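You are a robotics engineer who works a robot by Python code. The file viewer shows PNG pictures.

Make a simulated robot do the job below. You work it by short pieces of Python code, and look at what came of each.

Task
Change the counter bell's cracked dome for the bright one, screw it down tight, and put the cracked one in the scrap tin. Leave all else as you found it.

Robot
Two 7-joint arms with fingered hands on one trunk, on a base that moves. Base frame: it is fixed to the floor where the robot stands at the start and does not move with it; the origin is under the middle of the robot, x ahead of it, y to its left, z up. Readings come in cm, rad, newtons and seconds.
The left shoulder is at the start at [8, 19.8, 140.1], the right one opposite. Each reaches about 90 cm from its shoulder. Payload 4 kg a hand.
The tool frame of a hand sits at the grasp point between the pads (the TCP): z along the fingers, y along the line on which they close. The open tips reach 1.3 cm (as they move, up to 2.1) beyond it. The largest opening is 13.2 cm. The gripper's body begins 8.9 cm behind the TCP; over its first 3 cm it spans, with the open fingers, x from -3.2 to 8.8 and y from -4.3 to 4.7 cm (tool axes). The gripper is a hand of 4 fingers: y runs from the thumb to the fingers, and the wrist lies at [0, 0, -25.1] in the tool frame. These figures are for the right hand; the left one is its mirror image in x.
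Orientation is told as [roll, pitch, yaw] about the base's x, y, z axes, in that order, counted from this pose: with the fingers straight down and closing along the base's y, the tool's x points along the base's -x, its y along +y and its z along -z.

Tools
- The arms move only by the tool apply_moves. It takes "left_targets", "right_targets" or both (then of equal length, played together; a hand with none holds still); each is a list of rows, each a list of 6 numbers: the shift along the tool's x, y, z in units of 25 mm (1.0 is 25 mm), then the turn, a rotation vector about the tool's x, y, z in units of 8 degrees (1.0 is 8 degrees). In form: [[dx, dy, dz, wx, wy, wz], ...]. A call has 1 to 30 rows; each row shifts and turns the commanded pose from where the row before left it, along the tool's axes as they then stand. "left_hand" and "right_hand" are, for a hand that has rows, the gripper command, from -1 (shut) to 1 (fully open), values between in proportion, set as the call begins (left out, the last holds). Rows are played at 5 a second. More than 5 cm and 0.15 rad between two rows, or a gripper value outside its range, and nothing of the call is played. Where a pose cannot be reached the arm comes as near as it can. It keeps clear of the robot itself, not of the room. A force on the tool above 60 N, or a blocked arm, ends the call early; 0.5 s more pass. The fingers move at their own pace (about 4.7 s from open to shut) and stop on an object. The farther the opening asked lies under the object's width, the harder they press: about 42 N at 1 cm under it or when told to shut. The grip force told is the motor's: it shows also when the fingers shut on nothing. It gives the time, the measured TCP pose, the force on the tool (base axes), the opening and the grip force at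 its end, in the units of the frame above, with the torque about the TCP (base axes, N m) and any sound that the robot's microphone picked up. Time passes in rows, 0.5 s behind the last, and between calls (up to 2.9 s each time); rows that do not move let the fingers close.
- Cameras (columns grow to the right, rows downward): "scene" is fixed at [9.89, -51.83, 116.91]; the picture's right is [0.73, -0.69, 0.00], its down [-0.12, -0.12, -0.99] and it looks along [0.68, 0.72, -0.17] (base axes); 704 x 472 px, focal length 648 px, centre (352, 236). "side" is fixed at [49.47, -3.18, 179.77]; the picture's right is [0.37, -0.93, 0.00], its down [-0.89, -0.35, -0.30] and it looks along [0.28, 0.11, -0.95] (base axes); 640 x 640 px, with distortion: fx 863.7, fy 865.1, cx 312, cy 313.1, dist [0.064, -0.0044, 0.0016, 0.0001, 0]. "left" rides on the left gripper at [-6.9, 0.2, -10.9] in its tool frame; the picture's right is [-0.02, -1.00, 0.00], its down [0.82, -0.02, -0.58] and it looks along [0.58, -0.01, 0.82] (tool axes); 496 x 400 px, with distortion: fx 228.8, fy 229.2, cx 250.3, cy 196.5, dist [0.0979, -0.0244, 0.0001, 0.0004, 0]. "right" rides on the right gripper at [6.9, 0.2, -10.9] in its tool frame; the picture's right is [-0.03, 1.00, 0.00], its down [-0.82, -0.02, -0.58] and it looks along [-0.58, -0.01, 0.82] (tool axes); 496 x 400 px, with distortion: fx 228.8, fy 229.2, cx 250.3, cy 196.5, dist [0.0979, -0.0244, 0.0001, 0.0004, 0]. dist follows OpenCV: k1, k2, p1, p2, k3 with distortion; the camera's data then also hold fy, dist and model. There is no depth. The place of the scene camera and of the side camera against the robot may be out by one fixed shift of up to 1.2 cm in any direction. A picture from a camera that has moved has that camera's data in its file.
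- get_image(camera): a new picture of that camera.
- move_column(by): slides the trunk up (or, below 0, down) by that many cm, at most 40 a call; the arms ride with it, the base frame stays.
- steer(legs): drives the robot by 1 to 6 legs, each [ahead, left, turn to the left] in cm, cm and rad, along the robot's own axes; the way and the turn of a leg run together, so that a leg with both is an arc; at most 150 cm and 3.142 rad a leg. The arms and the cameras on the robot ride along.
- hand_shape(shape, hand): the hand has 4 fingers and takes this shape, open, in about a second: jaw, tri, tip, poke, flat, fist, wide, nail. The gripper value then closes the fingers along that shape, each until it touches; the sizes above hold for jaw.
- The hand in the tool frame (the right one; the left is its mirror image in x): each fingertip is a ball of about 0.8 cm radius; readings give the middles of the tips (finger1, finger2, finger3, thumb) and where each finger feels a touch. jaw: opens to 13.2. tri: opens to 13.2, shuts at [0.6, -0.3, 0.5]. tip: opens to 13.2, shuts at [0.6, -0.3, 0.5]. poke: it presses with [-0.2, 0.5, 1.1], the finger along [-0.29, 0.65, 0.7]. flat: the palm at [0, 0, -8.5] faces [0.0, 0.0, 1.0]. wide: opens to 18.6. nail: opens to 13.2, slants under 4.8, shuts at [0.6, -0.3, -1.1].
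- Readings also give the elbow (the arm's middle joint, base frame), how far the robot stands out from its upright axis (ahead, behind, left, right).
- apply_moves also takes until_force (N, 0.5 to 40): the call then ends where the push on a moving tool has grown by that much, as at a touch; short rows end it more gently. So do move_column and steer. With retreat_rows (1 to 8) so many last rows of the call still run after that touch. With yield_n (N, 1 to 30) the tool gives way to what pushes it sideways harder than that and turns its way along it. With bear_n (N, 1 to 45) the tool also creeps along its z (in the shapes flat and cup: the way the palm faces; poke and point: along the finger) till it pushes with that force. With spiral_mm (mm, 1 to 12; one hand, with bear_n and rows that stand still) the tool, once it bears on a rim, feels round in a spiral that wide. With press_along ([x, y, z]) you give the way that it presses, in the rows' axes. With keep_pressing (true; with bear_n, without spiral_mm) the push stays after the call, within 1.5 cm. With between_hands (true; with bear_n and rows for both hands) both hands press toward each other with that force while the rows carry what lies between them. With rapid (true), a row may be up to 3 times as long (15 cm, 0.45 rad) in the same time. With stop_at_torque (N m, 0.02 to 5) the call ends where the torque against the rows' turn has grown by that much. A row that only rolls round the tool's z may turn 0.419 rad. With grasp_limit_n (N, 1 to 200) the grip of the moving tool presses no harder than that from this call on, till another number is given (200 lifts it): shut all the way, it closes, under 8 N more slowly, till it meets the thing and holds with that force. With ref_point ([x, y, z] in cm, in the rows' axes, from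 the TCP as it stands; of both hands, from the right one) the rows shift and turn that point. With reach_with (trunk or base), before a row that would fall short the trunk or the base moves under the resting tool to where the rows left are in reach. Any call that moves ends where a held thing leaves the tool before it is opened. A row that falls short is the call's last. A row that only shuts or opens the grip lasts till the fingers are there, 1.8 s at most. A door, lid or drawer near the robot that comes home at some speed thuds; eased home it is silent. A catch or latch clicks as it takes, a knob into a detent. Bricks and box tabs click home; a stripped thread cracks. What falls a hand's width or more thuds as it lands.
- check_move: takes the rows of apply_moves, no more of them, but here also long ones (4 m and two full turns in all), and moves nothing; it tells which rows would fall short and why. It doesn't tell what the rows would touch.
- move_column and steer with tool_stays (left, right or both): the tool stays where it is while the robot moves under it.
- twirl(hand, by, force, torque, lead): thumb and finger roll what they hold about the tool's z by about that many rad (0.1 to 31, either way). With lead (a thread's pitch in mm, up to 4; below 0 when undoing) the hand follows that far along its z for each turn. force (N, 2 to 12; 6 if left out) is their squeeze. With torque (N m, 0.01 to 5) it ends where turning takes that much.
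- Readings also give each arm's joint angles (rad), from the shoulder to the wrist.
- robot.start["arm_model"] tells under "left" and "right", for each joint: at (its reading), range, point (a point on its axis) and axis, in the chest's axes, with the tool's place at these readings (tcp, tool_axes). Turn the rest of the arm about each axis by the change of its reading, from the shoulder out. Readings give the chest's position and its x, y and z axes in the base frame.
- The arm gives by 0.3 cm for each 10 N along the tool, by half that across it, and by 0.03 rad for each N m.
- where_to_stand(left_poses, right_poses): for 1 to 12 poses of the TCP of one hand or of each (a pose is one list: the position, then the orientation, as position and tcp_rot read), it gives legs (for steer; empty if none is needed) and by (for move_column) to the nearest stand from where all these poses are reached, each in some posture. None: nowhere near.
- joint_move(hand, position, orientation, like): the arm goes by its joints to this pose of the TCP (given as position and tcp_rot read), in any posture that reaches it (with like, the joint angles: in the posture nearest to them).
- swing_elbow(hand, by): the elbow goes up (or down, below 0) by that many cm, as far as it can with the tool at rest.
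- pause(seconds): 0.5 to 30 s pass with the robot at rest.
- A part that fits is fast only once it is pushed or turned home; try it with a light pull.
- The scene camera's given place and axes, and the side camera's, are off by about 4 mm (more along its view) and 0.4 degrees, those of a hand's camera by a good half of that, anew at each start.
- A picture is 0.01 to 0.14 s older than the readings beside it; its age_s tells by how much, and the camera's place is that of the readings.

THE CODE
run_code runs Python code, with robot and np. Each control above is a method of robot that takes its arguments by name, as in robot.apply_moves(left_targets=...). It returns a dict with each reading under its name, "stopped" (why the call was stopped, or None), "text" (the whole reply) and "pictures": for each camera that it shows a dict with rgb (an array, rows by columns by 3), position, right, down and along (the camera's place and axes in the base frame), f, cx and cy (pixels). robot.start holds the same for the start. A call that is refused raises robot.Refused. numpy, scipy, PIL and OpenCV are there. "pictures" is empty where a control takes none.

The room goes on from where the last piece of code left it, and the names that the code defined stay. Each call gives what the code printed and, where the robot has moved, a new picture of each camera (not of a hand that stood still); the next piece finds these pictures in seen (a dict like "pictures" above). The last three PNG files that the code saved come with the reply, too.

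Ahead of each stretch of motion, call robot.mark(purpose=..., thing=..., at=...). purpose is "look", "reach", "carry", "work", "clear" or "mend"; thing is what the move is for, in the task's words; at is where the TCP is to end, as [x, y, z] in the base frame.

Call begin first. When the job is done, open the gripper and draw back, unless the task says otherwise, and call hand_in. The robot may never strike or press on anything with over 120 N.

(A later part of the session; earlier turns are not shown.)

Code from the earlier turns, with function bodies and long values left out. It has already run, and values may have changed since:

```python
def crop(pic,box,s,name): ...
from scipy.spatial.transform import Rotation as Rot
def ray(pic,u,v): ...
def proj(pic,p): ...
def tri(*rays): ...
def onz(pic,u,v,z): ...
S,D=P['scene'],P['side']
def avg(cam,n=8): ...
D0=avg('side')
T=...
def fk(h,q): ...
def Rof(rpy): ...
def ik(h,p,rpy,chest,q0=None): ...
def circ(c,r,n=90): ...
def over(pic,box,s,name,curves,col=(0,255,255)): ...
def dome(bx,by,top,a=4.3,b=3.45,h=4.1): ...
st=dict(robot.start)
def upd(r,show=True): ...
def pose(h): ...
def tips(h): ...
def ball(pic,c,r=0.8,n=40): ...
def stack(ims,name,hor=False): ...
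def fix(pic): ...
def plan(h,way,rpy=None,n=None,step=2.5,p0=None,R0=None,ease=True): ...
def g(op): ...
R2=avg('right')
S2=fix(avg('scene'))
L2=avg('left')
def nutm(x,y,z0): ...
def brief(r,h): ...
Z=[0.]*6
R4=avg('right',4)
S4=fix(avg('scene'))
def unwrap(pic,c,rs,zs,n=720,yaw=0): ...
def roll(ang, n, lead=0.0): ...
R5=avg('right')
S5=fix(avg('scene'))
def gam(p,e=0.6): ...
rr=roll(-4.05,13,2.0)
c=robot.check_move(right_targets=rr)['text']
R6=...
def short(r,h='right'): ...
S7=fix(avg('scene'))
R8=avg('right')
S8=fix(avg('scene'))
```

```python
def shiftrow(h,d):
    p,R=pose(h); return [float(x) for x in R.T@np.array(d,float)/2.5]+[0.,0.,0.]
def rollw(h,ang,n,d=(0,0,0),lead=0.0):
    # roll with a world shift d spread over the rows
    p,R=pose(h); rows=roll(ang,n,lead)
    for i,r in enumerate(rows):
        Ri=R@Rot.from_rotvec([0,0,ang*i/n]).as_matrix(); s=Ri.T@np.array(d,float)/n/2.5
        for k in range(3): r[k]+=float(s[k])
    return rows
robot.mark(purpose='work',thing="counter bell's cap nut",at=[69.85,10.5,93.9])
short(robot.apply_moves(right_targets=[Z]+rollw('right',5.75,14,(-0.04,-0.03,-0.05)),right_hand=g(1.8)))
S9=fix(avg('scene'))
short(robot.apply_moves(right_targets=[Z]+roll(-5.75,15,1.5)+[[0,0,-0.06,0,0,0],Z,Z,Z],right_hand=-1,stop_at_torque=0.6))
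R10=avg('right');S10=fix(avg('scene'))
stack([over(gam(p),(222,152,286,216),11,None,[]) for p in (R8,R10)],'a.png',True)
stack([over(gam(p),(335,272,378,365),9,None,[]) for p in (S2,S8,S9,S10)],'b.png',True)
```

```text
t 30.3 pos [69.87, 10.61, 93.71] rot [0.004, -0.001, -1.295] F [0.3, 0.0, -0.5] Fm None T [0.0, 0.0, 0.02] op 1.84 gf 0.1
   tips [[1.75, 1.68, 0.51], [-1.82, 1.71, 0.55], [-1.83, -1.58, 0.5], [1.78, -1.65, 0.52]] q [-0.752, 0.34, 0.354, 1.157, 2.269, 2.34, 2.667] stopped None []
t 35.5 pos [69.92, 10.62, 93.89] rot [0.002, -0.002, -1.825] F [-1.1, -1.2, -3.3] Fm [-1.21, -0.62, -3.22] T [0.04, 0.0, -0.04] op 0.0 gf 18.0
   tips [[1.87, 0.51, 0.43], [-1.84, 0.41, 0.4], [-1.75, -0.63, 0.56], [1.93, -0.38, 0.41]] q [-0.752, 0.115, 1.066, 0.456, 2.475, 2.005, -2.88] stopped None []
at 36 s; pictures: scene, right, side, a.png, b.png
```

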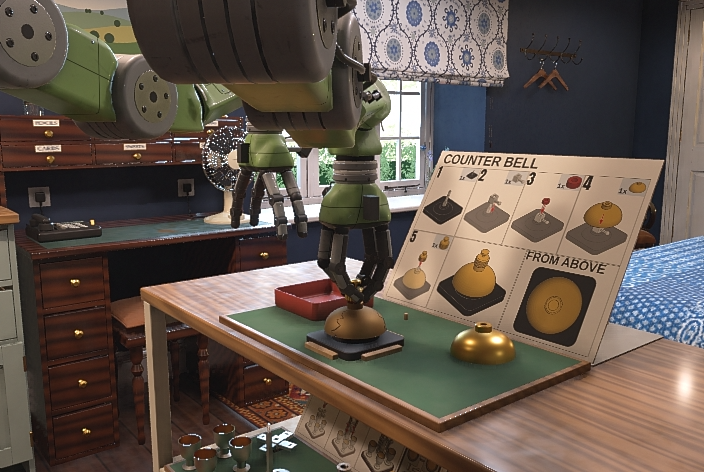

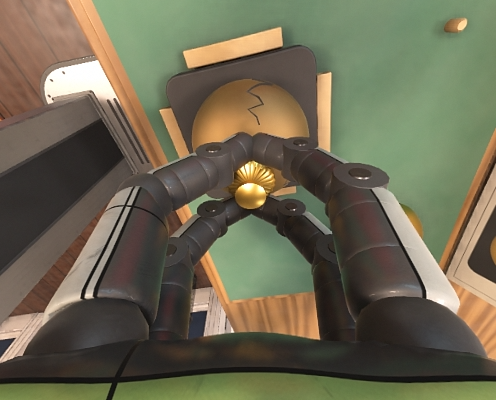

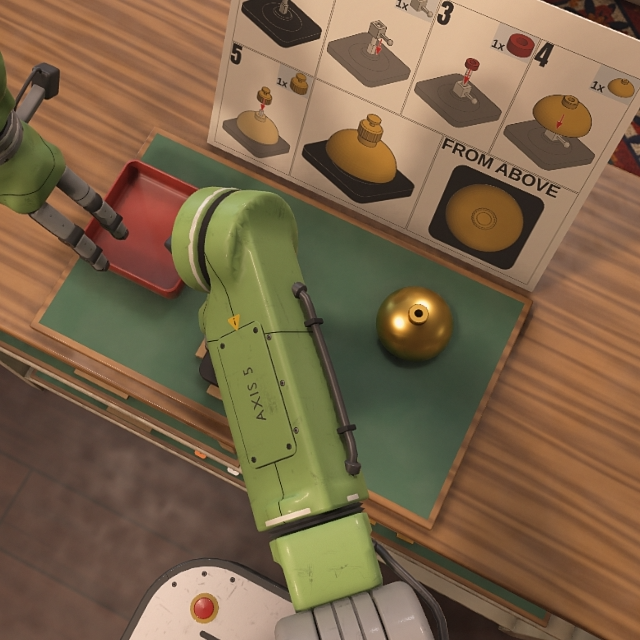

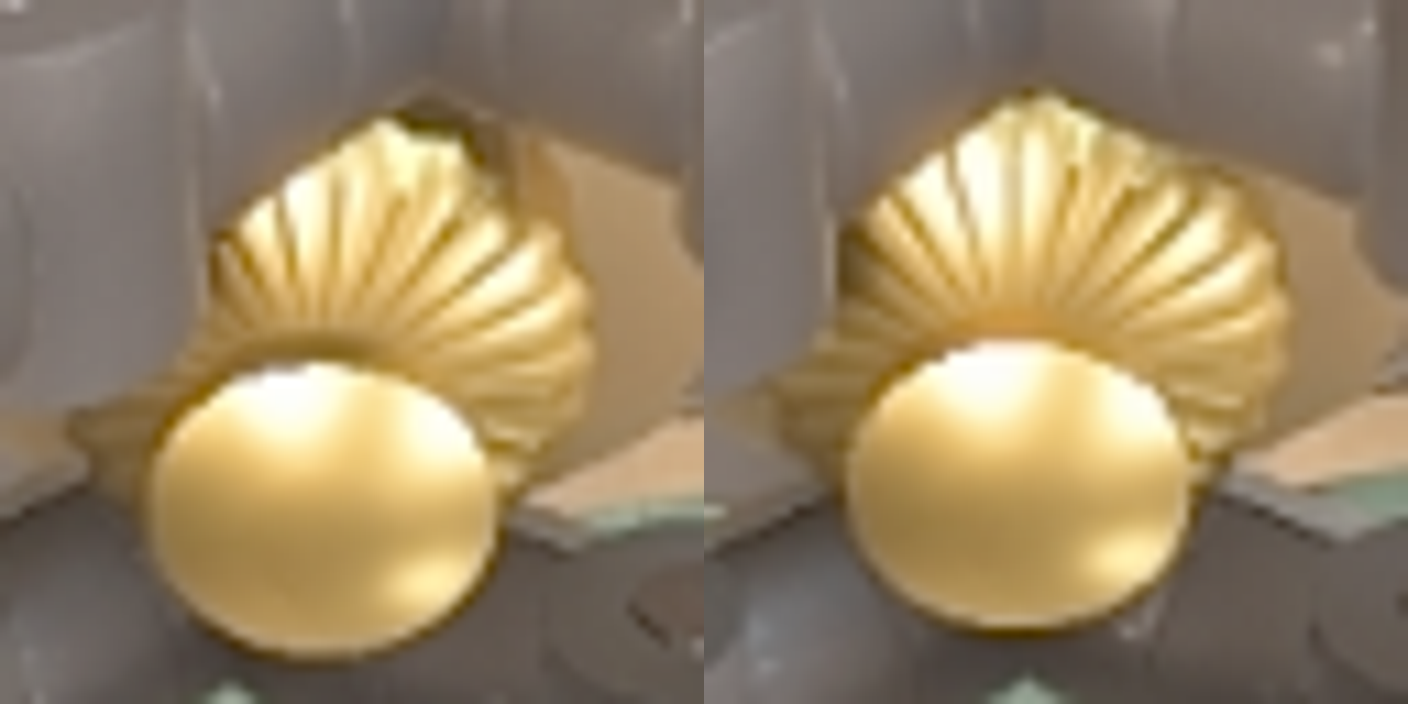

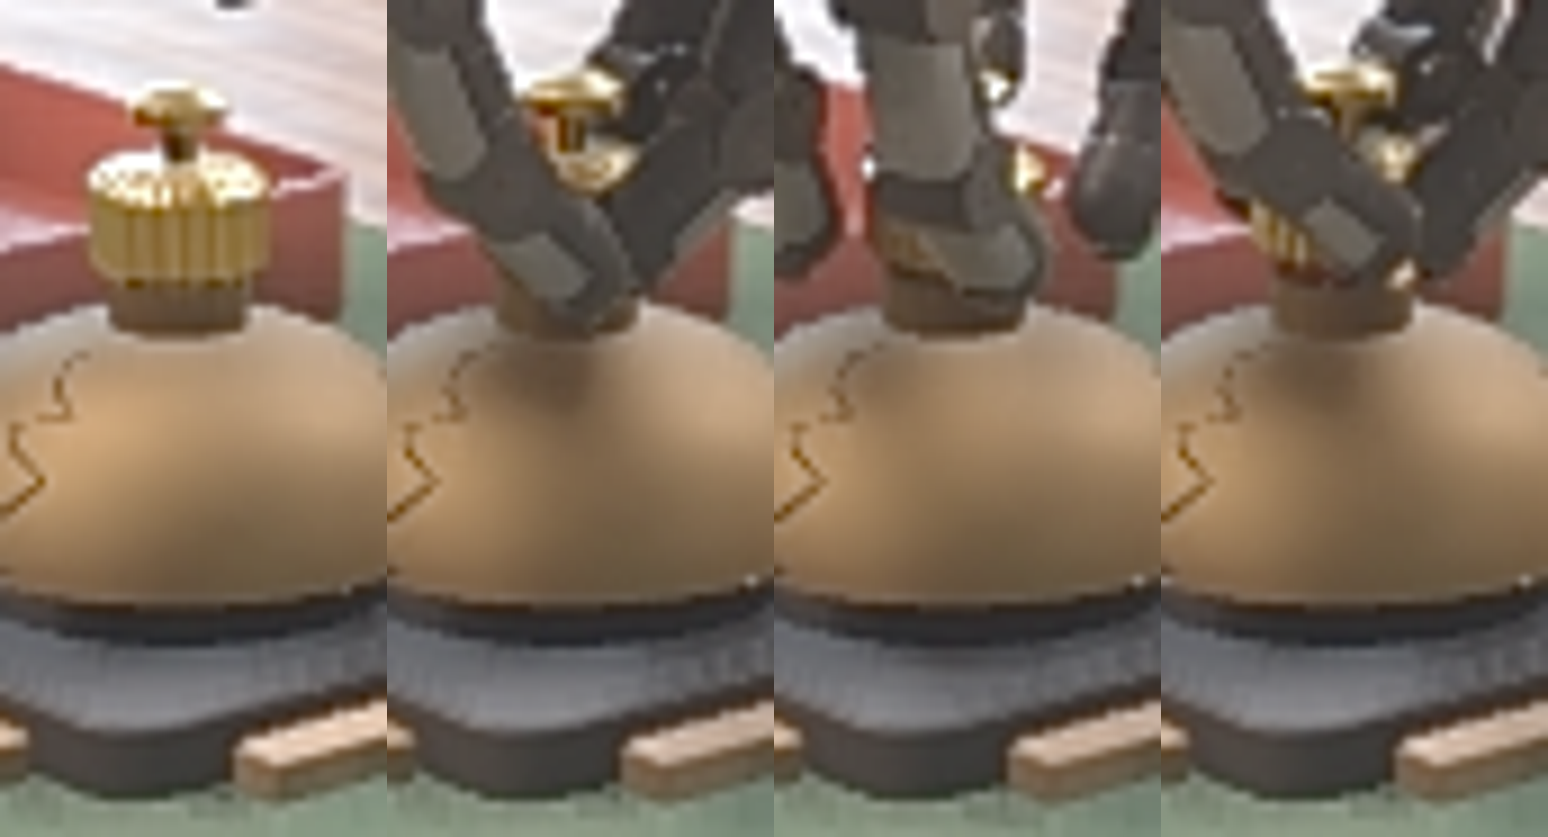

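```python
robot.mark(purpose='work',thing="counter bell's cap nut",at=[69.85,10.5,94.0])
short(robot.apply_moves(right_targets=[Z]+rollw('right',5.75,14,(-0.04,-0.05,-0.24)),right_hand=g(1.8)))
S11=fix(avg('scene'))
short(robot.apply_moves(right_targets=[Z]+roll(-5.75,15,1.4)+[[0,0,-0.06,0,0,0],Z,Z,Z],right_hand=-1,stop_at_torque=0.6))
R12=avg('right');S12=fix(avg('scene'))
stack([over(gam(p),(222,152,286,216),11,None,[]) for p in (R10,R12)],'a.png',True)
stack([over(gam(p),(335,272,378,365),9,None,[]) for p in (S2,S10,S11,S12)],'b.png',True)
```

```text
t 39.6 pos [69.78, 10.54, 93.77] rot [-0.002, -0.001, -1.294] F [-0.4, -0.7, -0.6] Fm None T [0.04, -0.04, 0.02] op 1.69 gf 0.1
   tips [[1.78, 1.64, 0.51], [-1.82, 1.64, 0.48], [-1.78, -1.7, 0.54], [1.91, -1.66, 0.64]] q [-0.752, 0.34, 0.354, 1.154, 2.269, 2.346, 2.665] stopped None []
t 44.2 pos [69.85, 10.58, 93.97] rot [0.001, -0.002, -1.825] F [-1.9, -0.4, -4.2] Fm [-1.82, -0.7, -3.12] T [0.01, 0.03, -0.04] op 0.01 gf 17.5
   tips [[1.78, 0.94, 0.59], [-1.8, 0.39, 0.55], [-1.76, -0.44, 0.57], [1.98, 0.1, 0.26]] q [-0.75, 0.124, 1.0, 0.548, 2.449, 2.056, -2.909] stopped None []
at 44 s; pictures: scene, side, a.png, b.png
```

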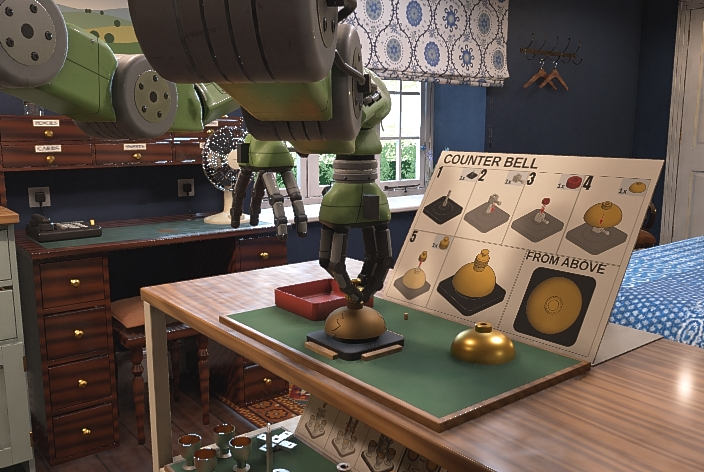

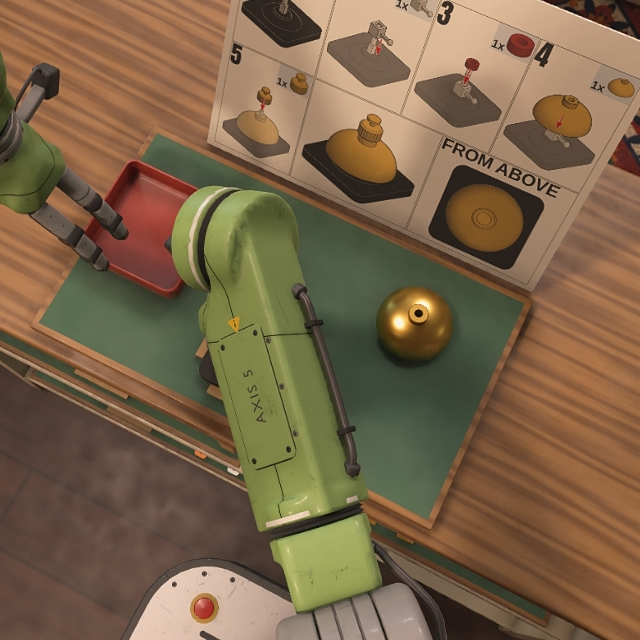

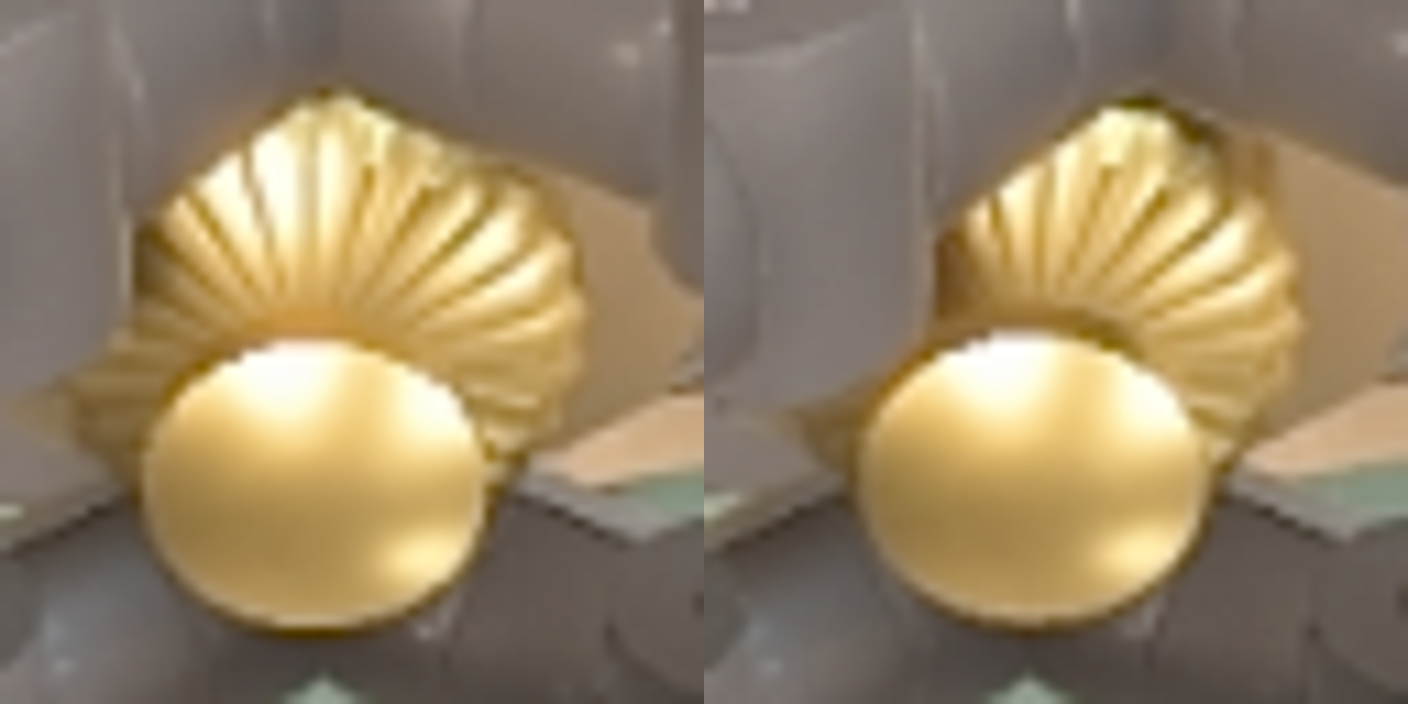

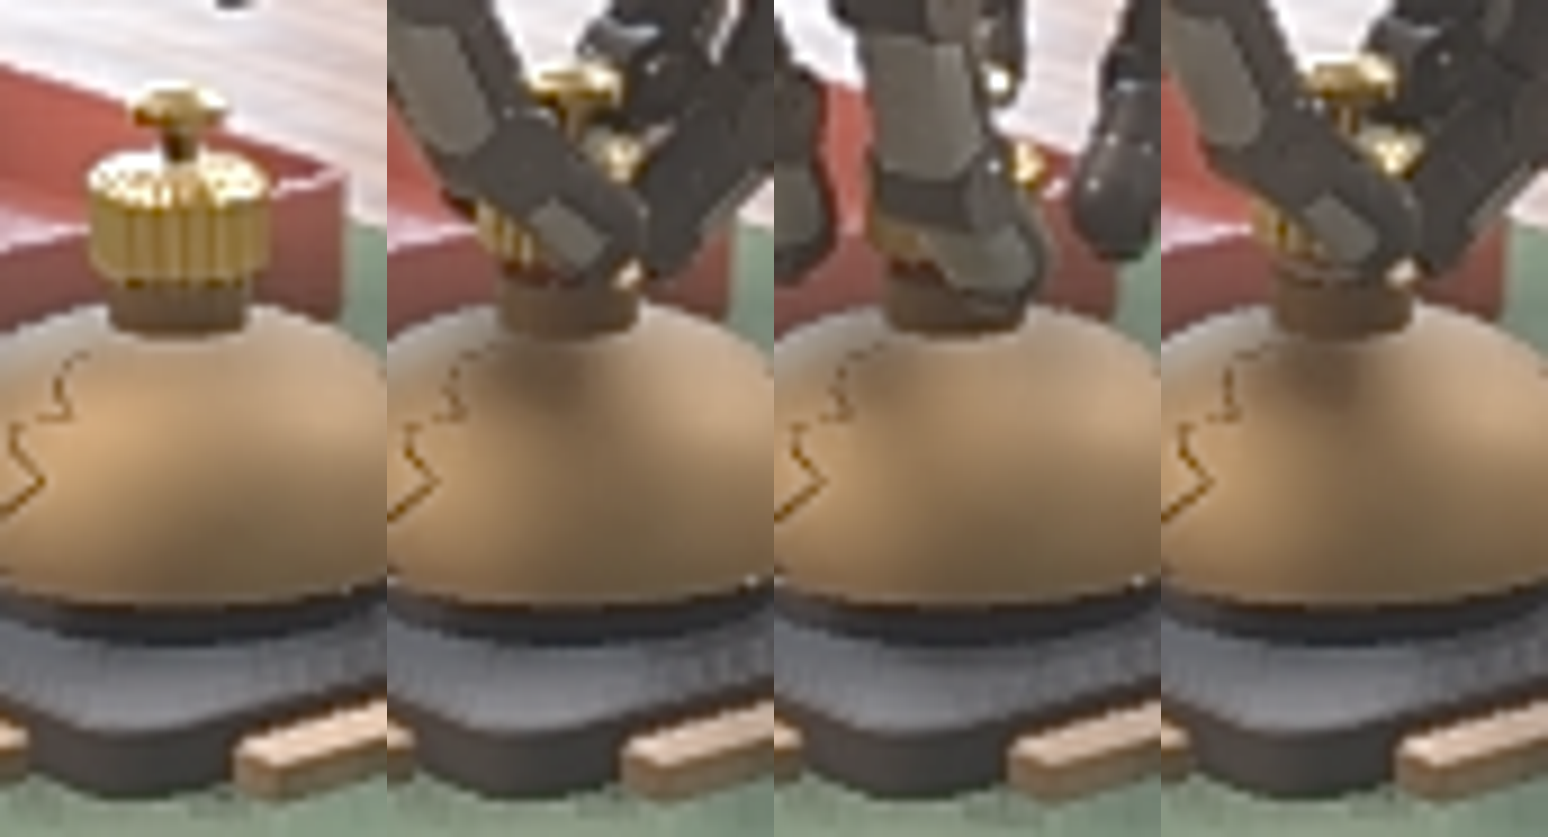

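```python
robot.mark(purpose='work',thing="counter bell's cap nut",at=[69.8,10.5,94.05])
short(robot.apply_moves(right_targets=[Z]+rollw('right',5.75,14,(-0.03,-0.02,-0.2)),right_hand=g(1.8)))
S13=fix(avg('scene'))
short(robot.apply_moves(right_targets=[Z]+roll(-5.75,15,1.25)+[[0,0,-0.06,0,0,0],Z,Z,Z],right_hand=-1,stop_at_torque=0.6))
R14=avg('right');S14=fix(avg('scene'))
stack([over(gam(p),(222,152,286,216),11,None,[]) for p in (R12,R14)],'a.png',True)
stack([over(gam(p),(335,272,378,365),9,None,[]) for p in (S2,S12,S13,S14)],'b.png',True)
```

```text
t 48.3 pos [69.9, 10.6, 93.93] rot [0.0, -0.004, -1.293] F [0.3, 0.6, -1.1] Fm None T [0.01, 0.0, 0.0] op 1.9 gf 0.0
   tips [[1.79, 1.68, 0.52], [-1.82, 1.73, 0.49], [-1.77, -1.73, 0.5], [1.84, -1.74, 0.46]] q [-0.752, 0.377, 0.281, 1.21, 2.244, 2.377, 2.644] stopped None []
t 53.4 pos [69.93, 10.54, 94.27] rot [0.005, 0.001, -1.824] F [1.3, 0.0, -1.5] Fm [0.21, -0.07, -0.37] T [-0.04, -0.05, 0.01] op 0.0 gf 12.4
   tips [[1.86, 0.51, 0.5], [-1.78, 0.5, 0.48], [-1.8, -0.48, 0.49], [1.92, -0.59, 0.34]] q [-0.752, 0.129, 0.948, 0.623, 2.423, 2.094, -2.932] stopped None []
at 53 s; pictures: scene, side, a.png, b.png
```

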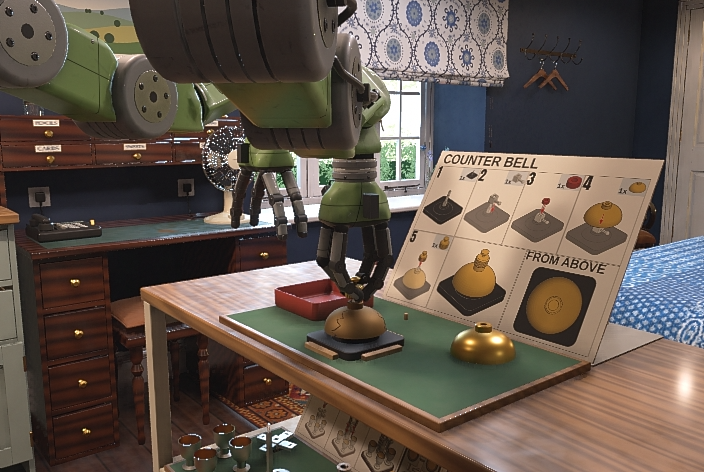

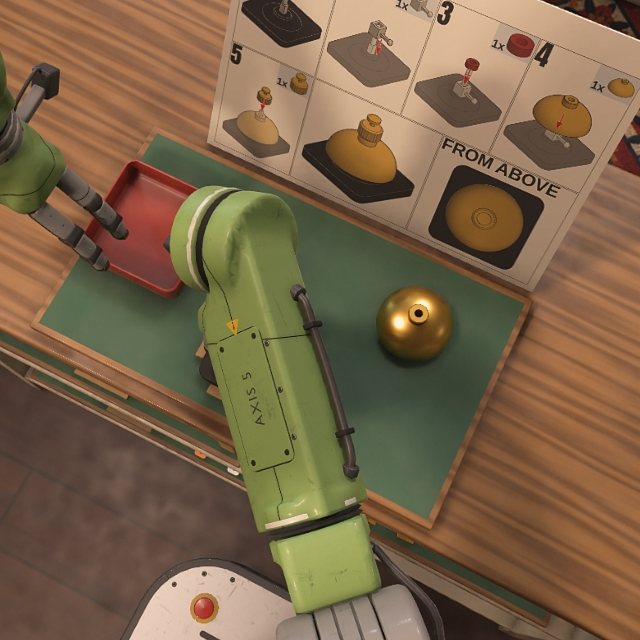

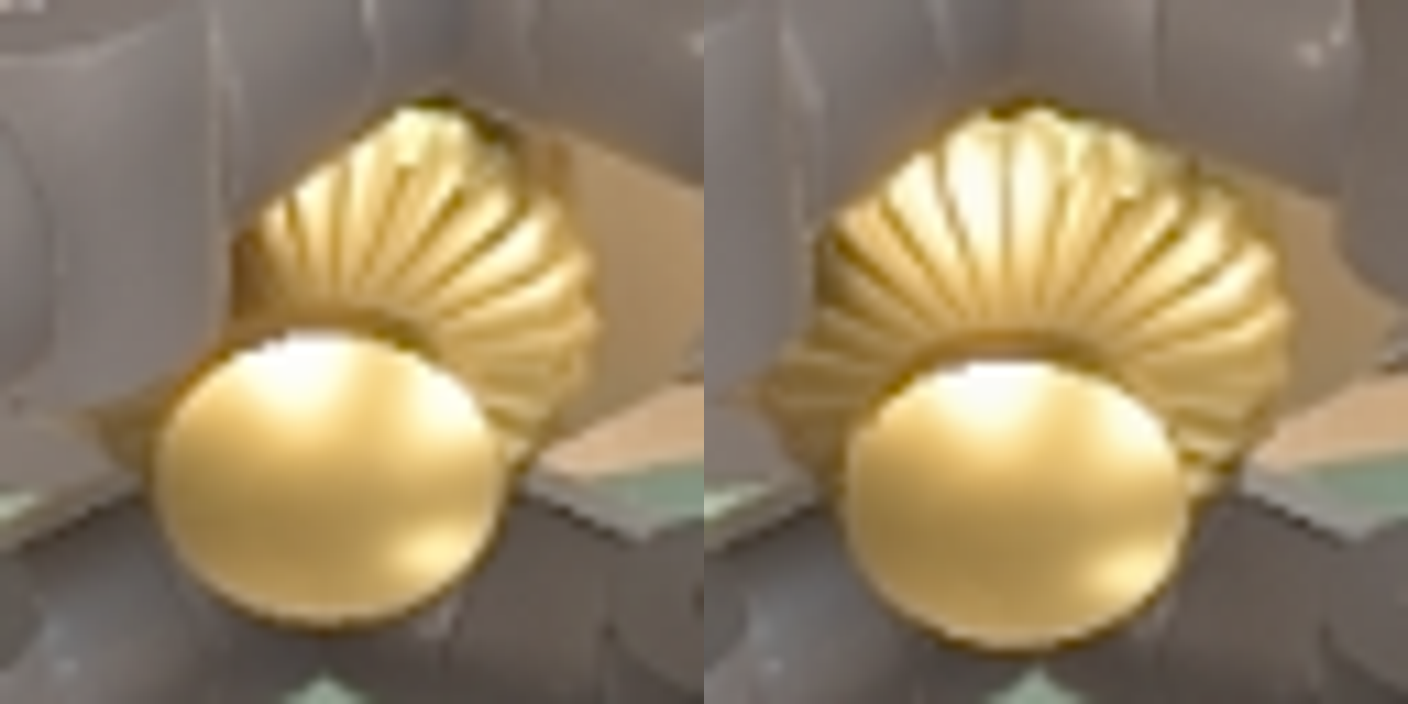

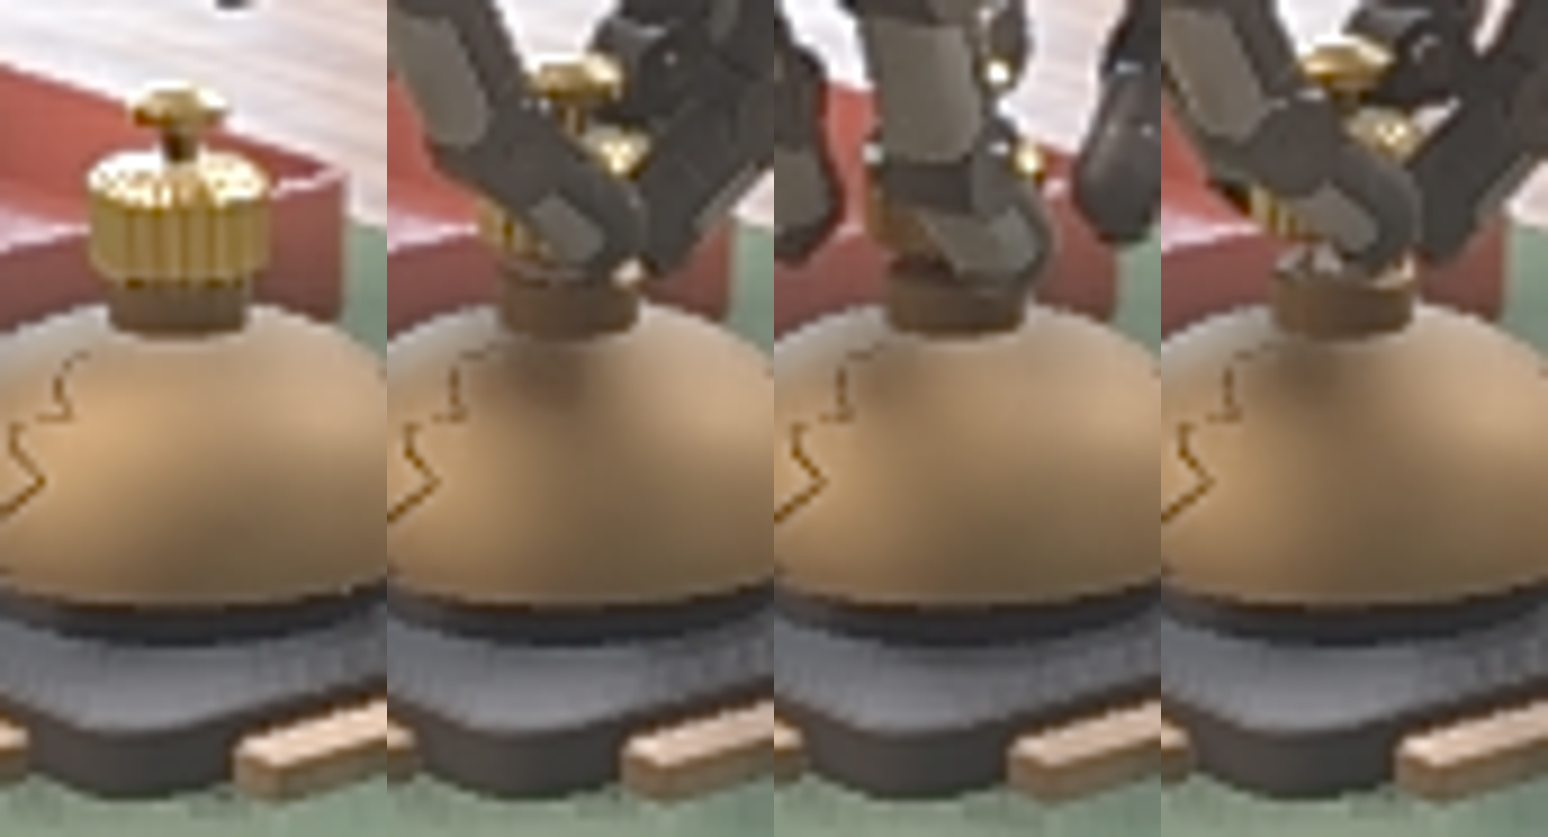

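```python
nut_free_pose=(np.array(st['right_position']),list(st['right_tcp_rot']),list(st['right_joint angles']))
robot.mark(purpose='carry',thing="counter bell's cap nut",at=[69.9,10.55,97.0])
short(robot.apply_moves(right_targets=[[0,0,-d/2.5,0,0,0] for d in (0.25,0.35,0.5,0.5,0.5,0.5)],until_force=3.5))
R15=avg('right');S15=fix(avg('scene'))
stack([over(gam(p),(222,152,286,216),11,None,[]) for p in (R14,R15)],'a.png',True)
stack([over(gam(p),(325,252,388,335),10,None,[]) for p in (S2,S15)],'b.png',True)
```

```text
t 55.1 pos [69.84, 10.51, 96.75] rot [0.005, 0.001, -1.824] F [0.4, -0.9, -0.9] Fm None T [-0.02, 0.02, 0.0] op 0.0 gf 12.1
   tips [[1.86, 0.49, 0.37], [-1.78, 0.5, 0.48], [-1.8, -0.48, 0.49], [1.92, -0.59, 0.34]] q [-0.754, 0.119, 1.021, 0.614, 2.374, 2.178, -2.981] stopped None []
at 55 s; pictures: scene, right, side, a.png, b.png
```

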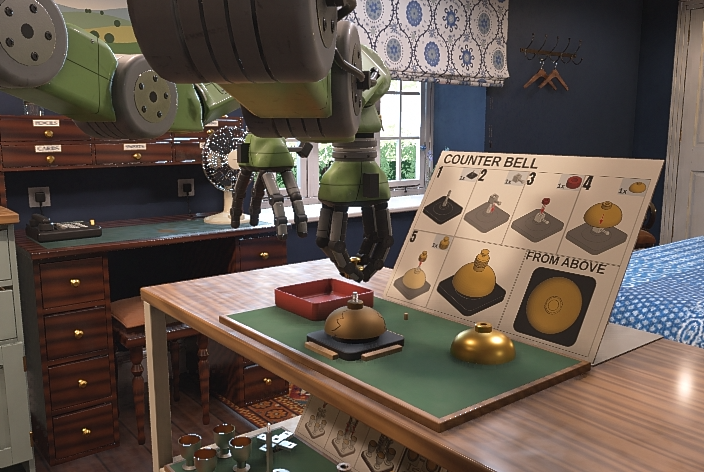

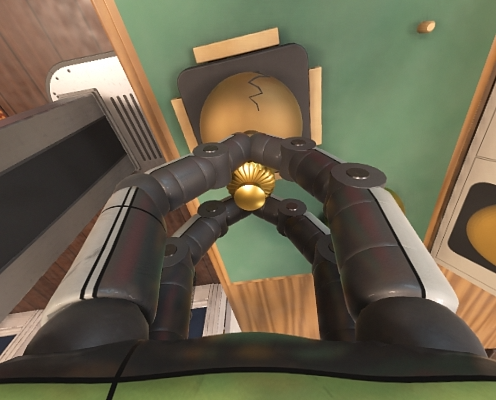

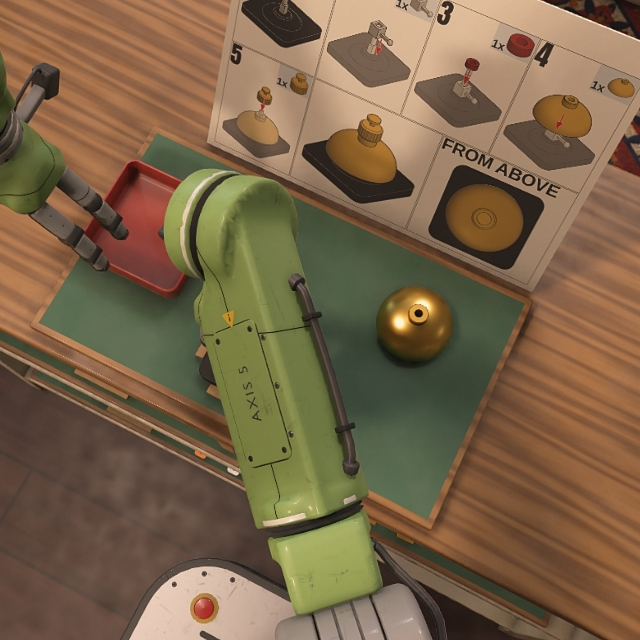

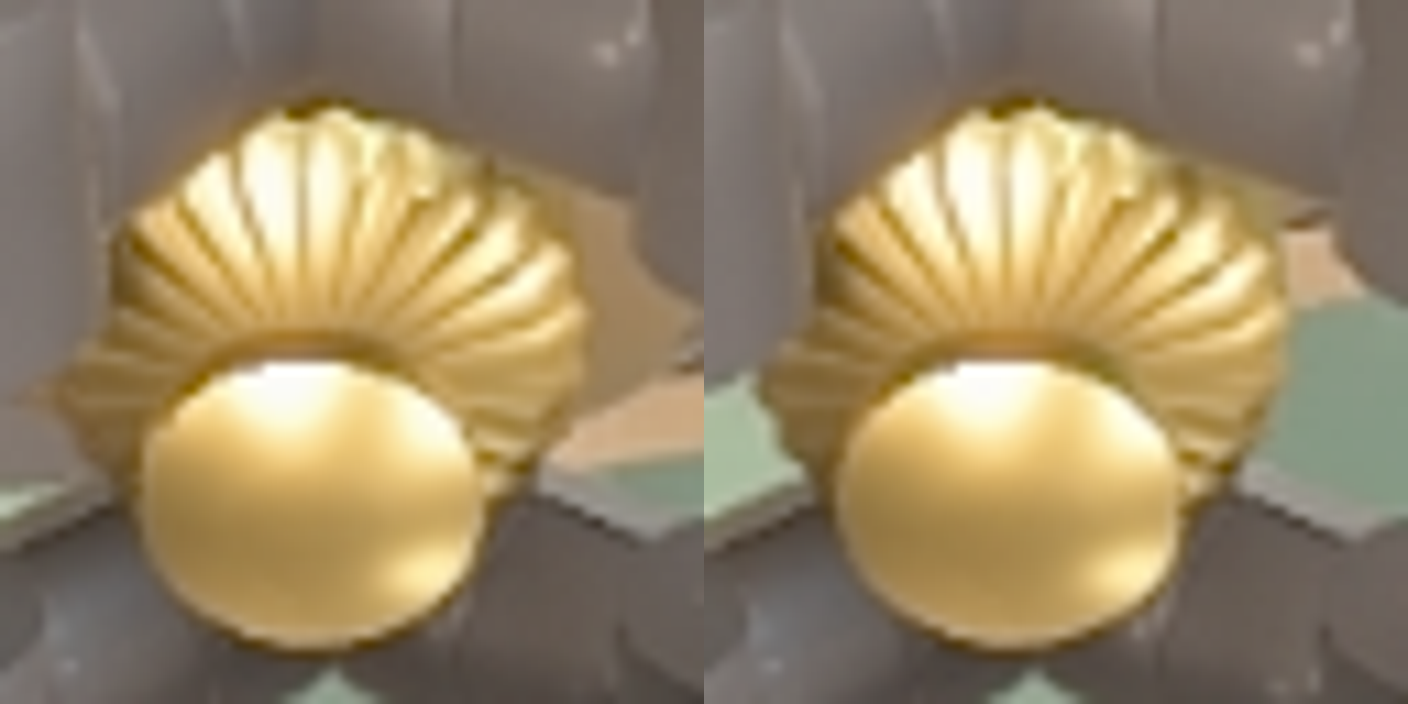

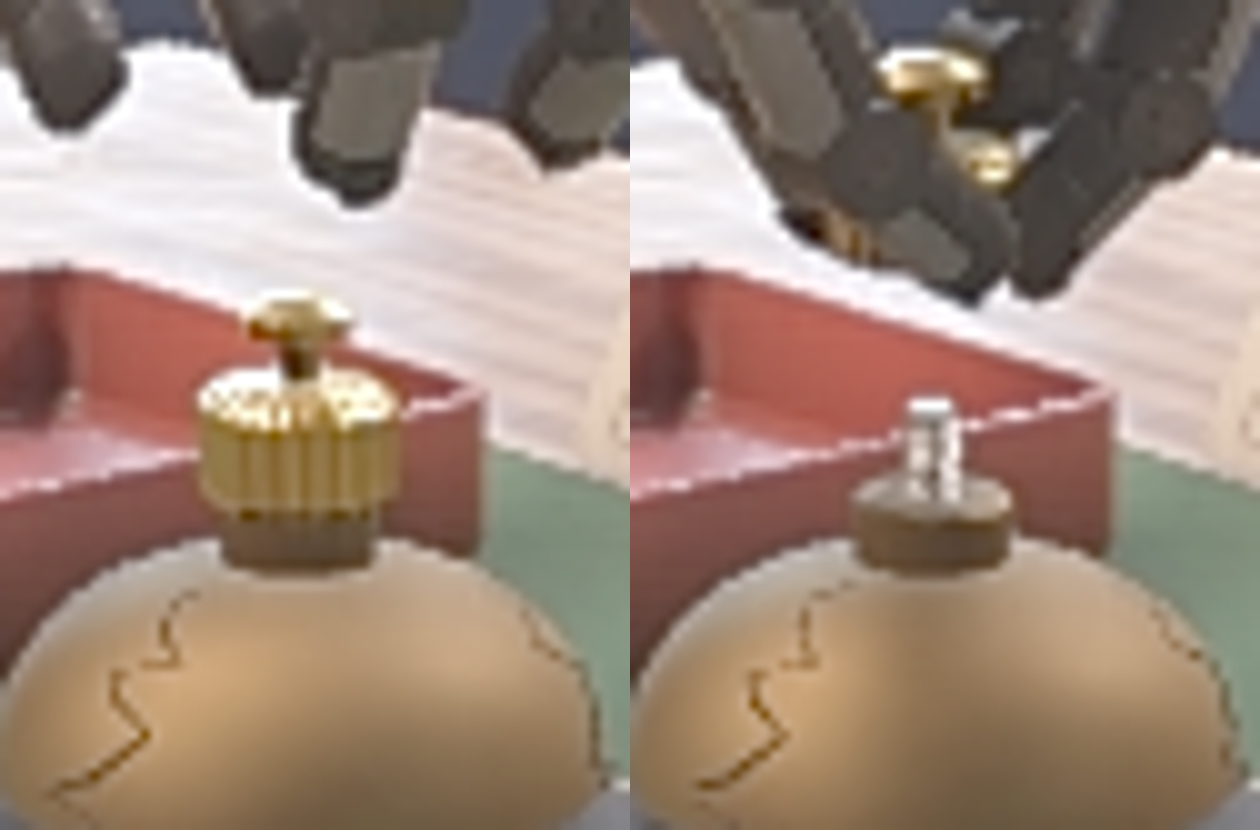

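```python
def toolcam(h):
    p,R=pose(h); pic=robot.get_image(camera=h)['pictures'][h]; q=dict(pic)
    q['position']=R.T@(pic['position']-p)
    for k in ('right','down','along'): q[k]=R.T@pic[k]
    return q
RC=toolcam('right'); LC=toolcam('left'); print(RC['position'],LC['position'])
def onx(pic,u,v,x):
    o,d=ray(pic,u,v); return o+d*(x-o[0])/d[0]
for nm,pts in {'13.2':[(80,154),(421,144),(447,186)],'4.5':[(163,153),(351,145),(419,183)],'2.4':[(182,152),(332,144),(397,179)]}.items():
    print(nm,[onx(RC,*p,2.7) for p in pts])
for k,(a,b) in T.items(): print(k,tri(ray(fix(S),*a),ray(fix(D),*b))[0])
crop(D0,(65,148,240,308),6,'a.png')
crop(gam(L2),(230,0,496,200),4,'b.png')
crop(gam(R2),(20,110,476,260),3,'c.png')
```

```text
[  6.886   0.197 -11.012] [ -6.889  -0.017 -10.828]
13.2 [array([ 2.7  , -7.05 , -1.769]), array([ 2.7  ,  7.284, -1.534]), array([ 2.7  ,  6.186, -4.746])]
4.5 [array([ 2.7  , -3.661, -1.724]), array([ 2.7  ,  4.529, -1.35 ]), array([ 2.7  ,  5.505, -4.537])]
2.4 [array([ 2.7  , -2.87 , -1.643]), array([ 2.7  ,  3.771, -1.165]), array([ 2.7  ,  4.985, -4.261])]
nr [71.946 21.736 89.197]
nl [73.313 33.912 89.005]
fl [85.146 32.996 89.09 ]
fr [84.22  21.086 89.158]
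at 55 s; pictures: a.png, b.png, c.png
```

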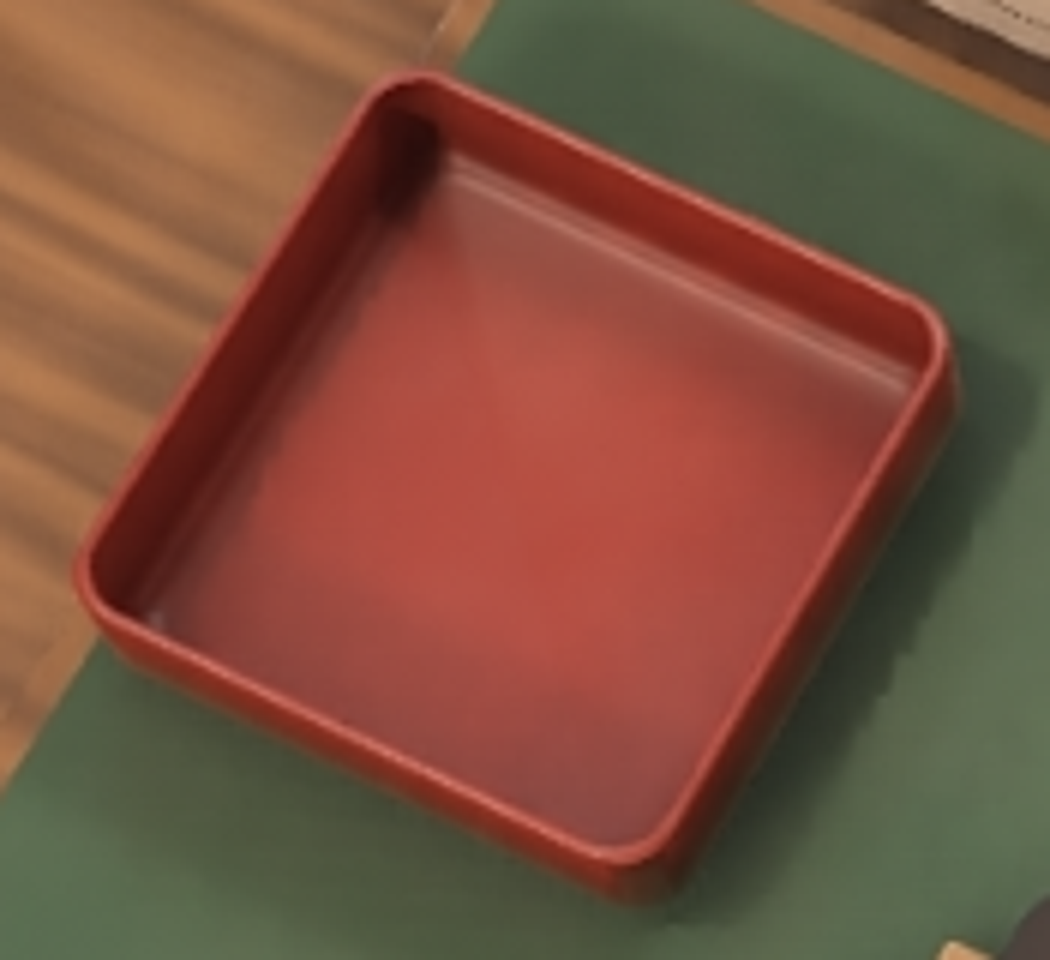

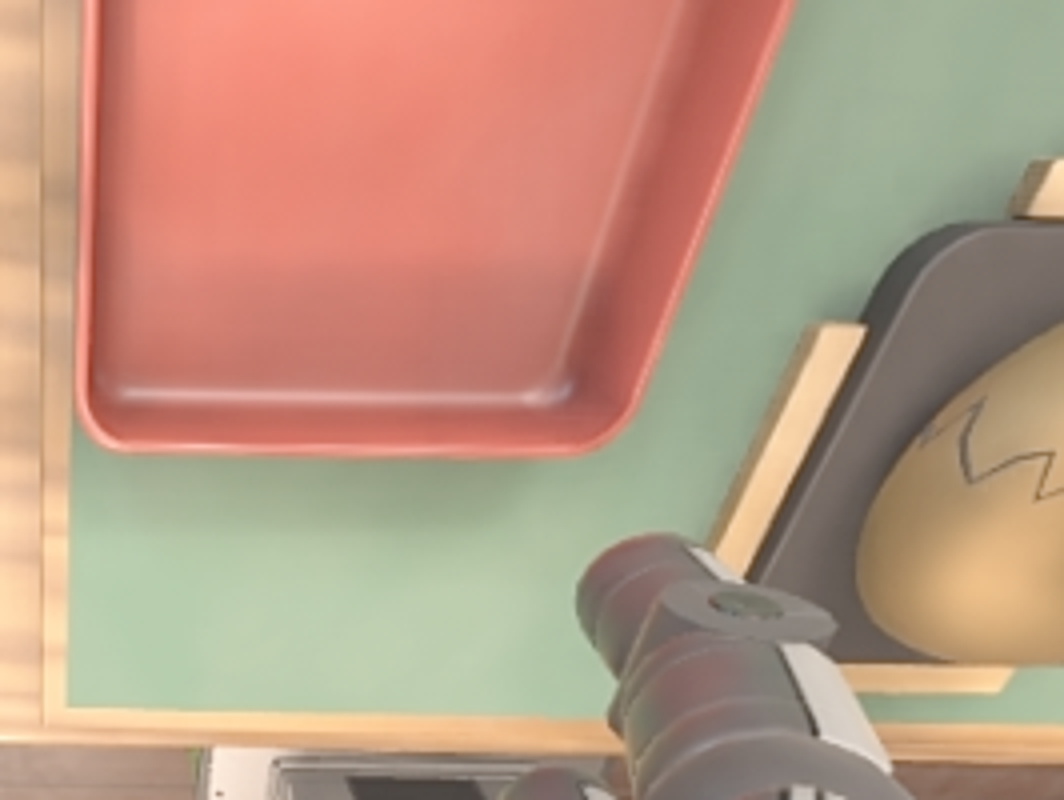

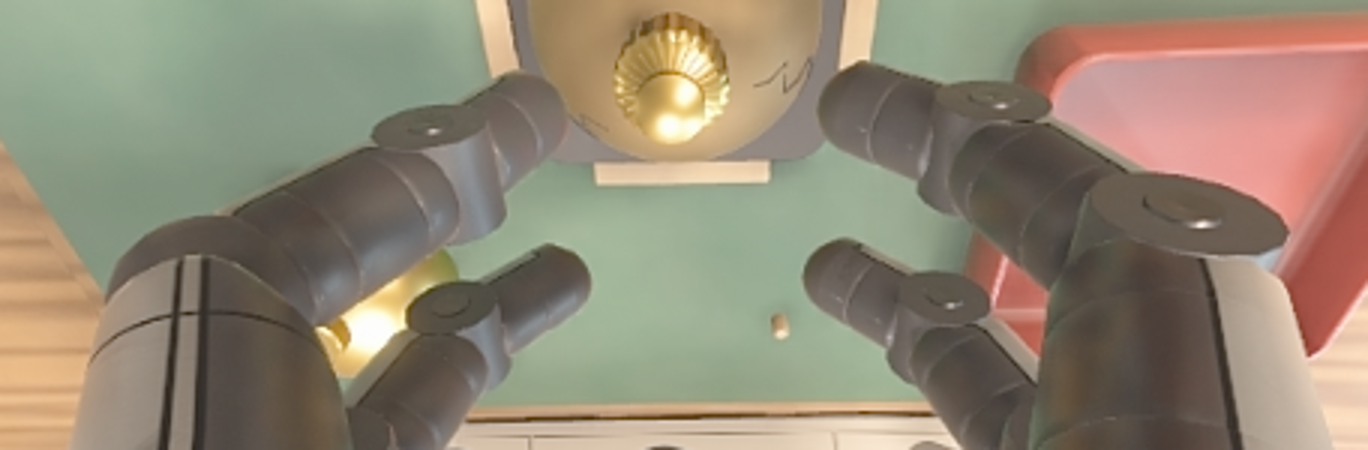

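```python
bell=np.array([69.87,10.52])
LY=[0,0,0.8]
tl=np.r_[bell,95.6]-Rof(LY)@np.array([1.8,0,0.5]); print(tl)
rr=plan('right',[[69,-6,98.5],[66,-28,97]],[0,0,-2.9],n=16)+[Z]*3
ll=[Z]*3+plan('left',[[tl[0],tl[1]+2,100],tl],LY,n=16)
c=robot.check_move(left_targets=ll,right_targets=rr)['text']; print(c)
if 'every row' in c:
    robot.mark(purpose='reach',thing="cracked dome",at=[float(x) for x in tl])
    r=robot.apply_moves(left_targets=ll,right_targets=rr,left_hand=g(3.2)); short(r,'left'); short(r,'right')
    L16=avg('left');S16=fix(avg('scene'));R16=avg('right',4);tp=tips('left')
    def neck(x,y,top): return [circ((x,y,top),1.1,50),circ((x,y,top-0.82),1.1,50),circ((x,y,top+1.25),.35,20),circ((x,y,top-4.05),4.33,120)]
    over(gam(L16),(150,70,350,260),5,'a.png',[ball(L16,c) for c in tp]+neck(*bell,92.2))
    over(gam(S16),(315,235,405,335),10,'b.png',[ball(S16,c) for c in tp[1:3]]+neck(*bell,92.2))
    stack([over(gam(p),(222,152,286,216),8,None,[]) for p in (R15,R16)],'c.png',True)
```

```text
[71.124 11.811 96.1  ]
every row is in reach
left fingertips at the last pose, as now bent (base frame): [[67.0, 18.4, 95.5], [64.5, 15.8, 95.5], [75.1, 5.5, 95.6], [77.6, 8.1, 95.6]]
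right fingertips at the last pose, as now bent (base frame): [[67.9, -28.0, 96.7], [64.4, -28.8, 96.6], [64.1, -27.9, 96.6], [67.7, -26.9, 96.7]]
t 60.0 pos [71.1, 11.88, 95.92] rot [-0.005, -0.008, 0.797] F [0.4, 0.5, 0.3] Fm None T [-0.01, 0.0, 0.02] op 3.35 gf 0.0
   tips [[-1.78, 2.35, 0.49], [1.78, 2.42, 0.49], [1.78, -2.4, 0.5], [-1.88, -2.46, 0.54]] q [-0.113, -0.398, 1.105, 1.185, 2.224, 2.405, -1.494] stopped None []
t 60.0 pos [65.97, -27.85, 97.13] rot [0.002, -0.002, -2.902] F [-0.6, -0.2, -1.1] Fm None T [0.01, 0.0, 0.01] op 0.0 gf 12.4
   tips [[1.86, 0.49, 0.37], [-1.78, 0.5, 0.48], [-1.8, -0.48, 0.49], [1.92, -0.59, 0.34]] q [0.129, -0.553, 1.332, 1.082, 2.255, 2.363, -2.904] stopped None []
at 60 s; pictures: scene, right, left, side, a.png, b.png, c.png
```

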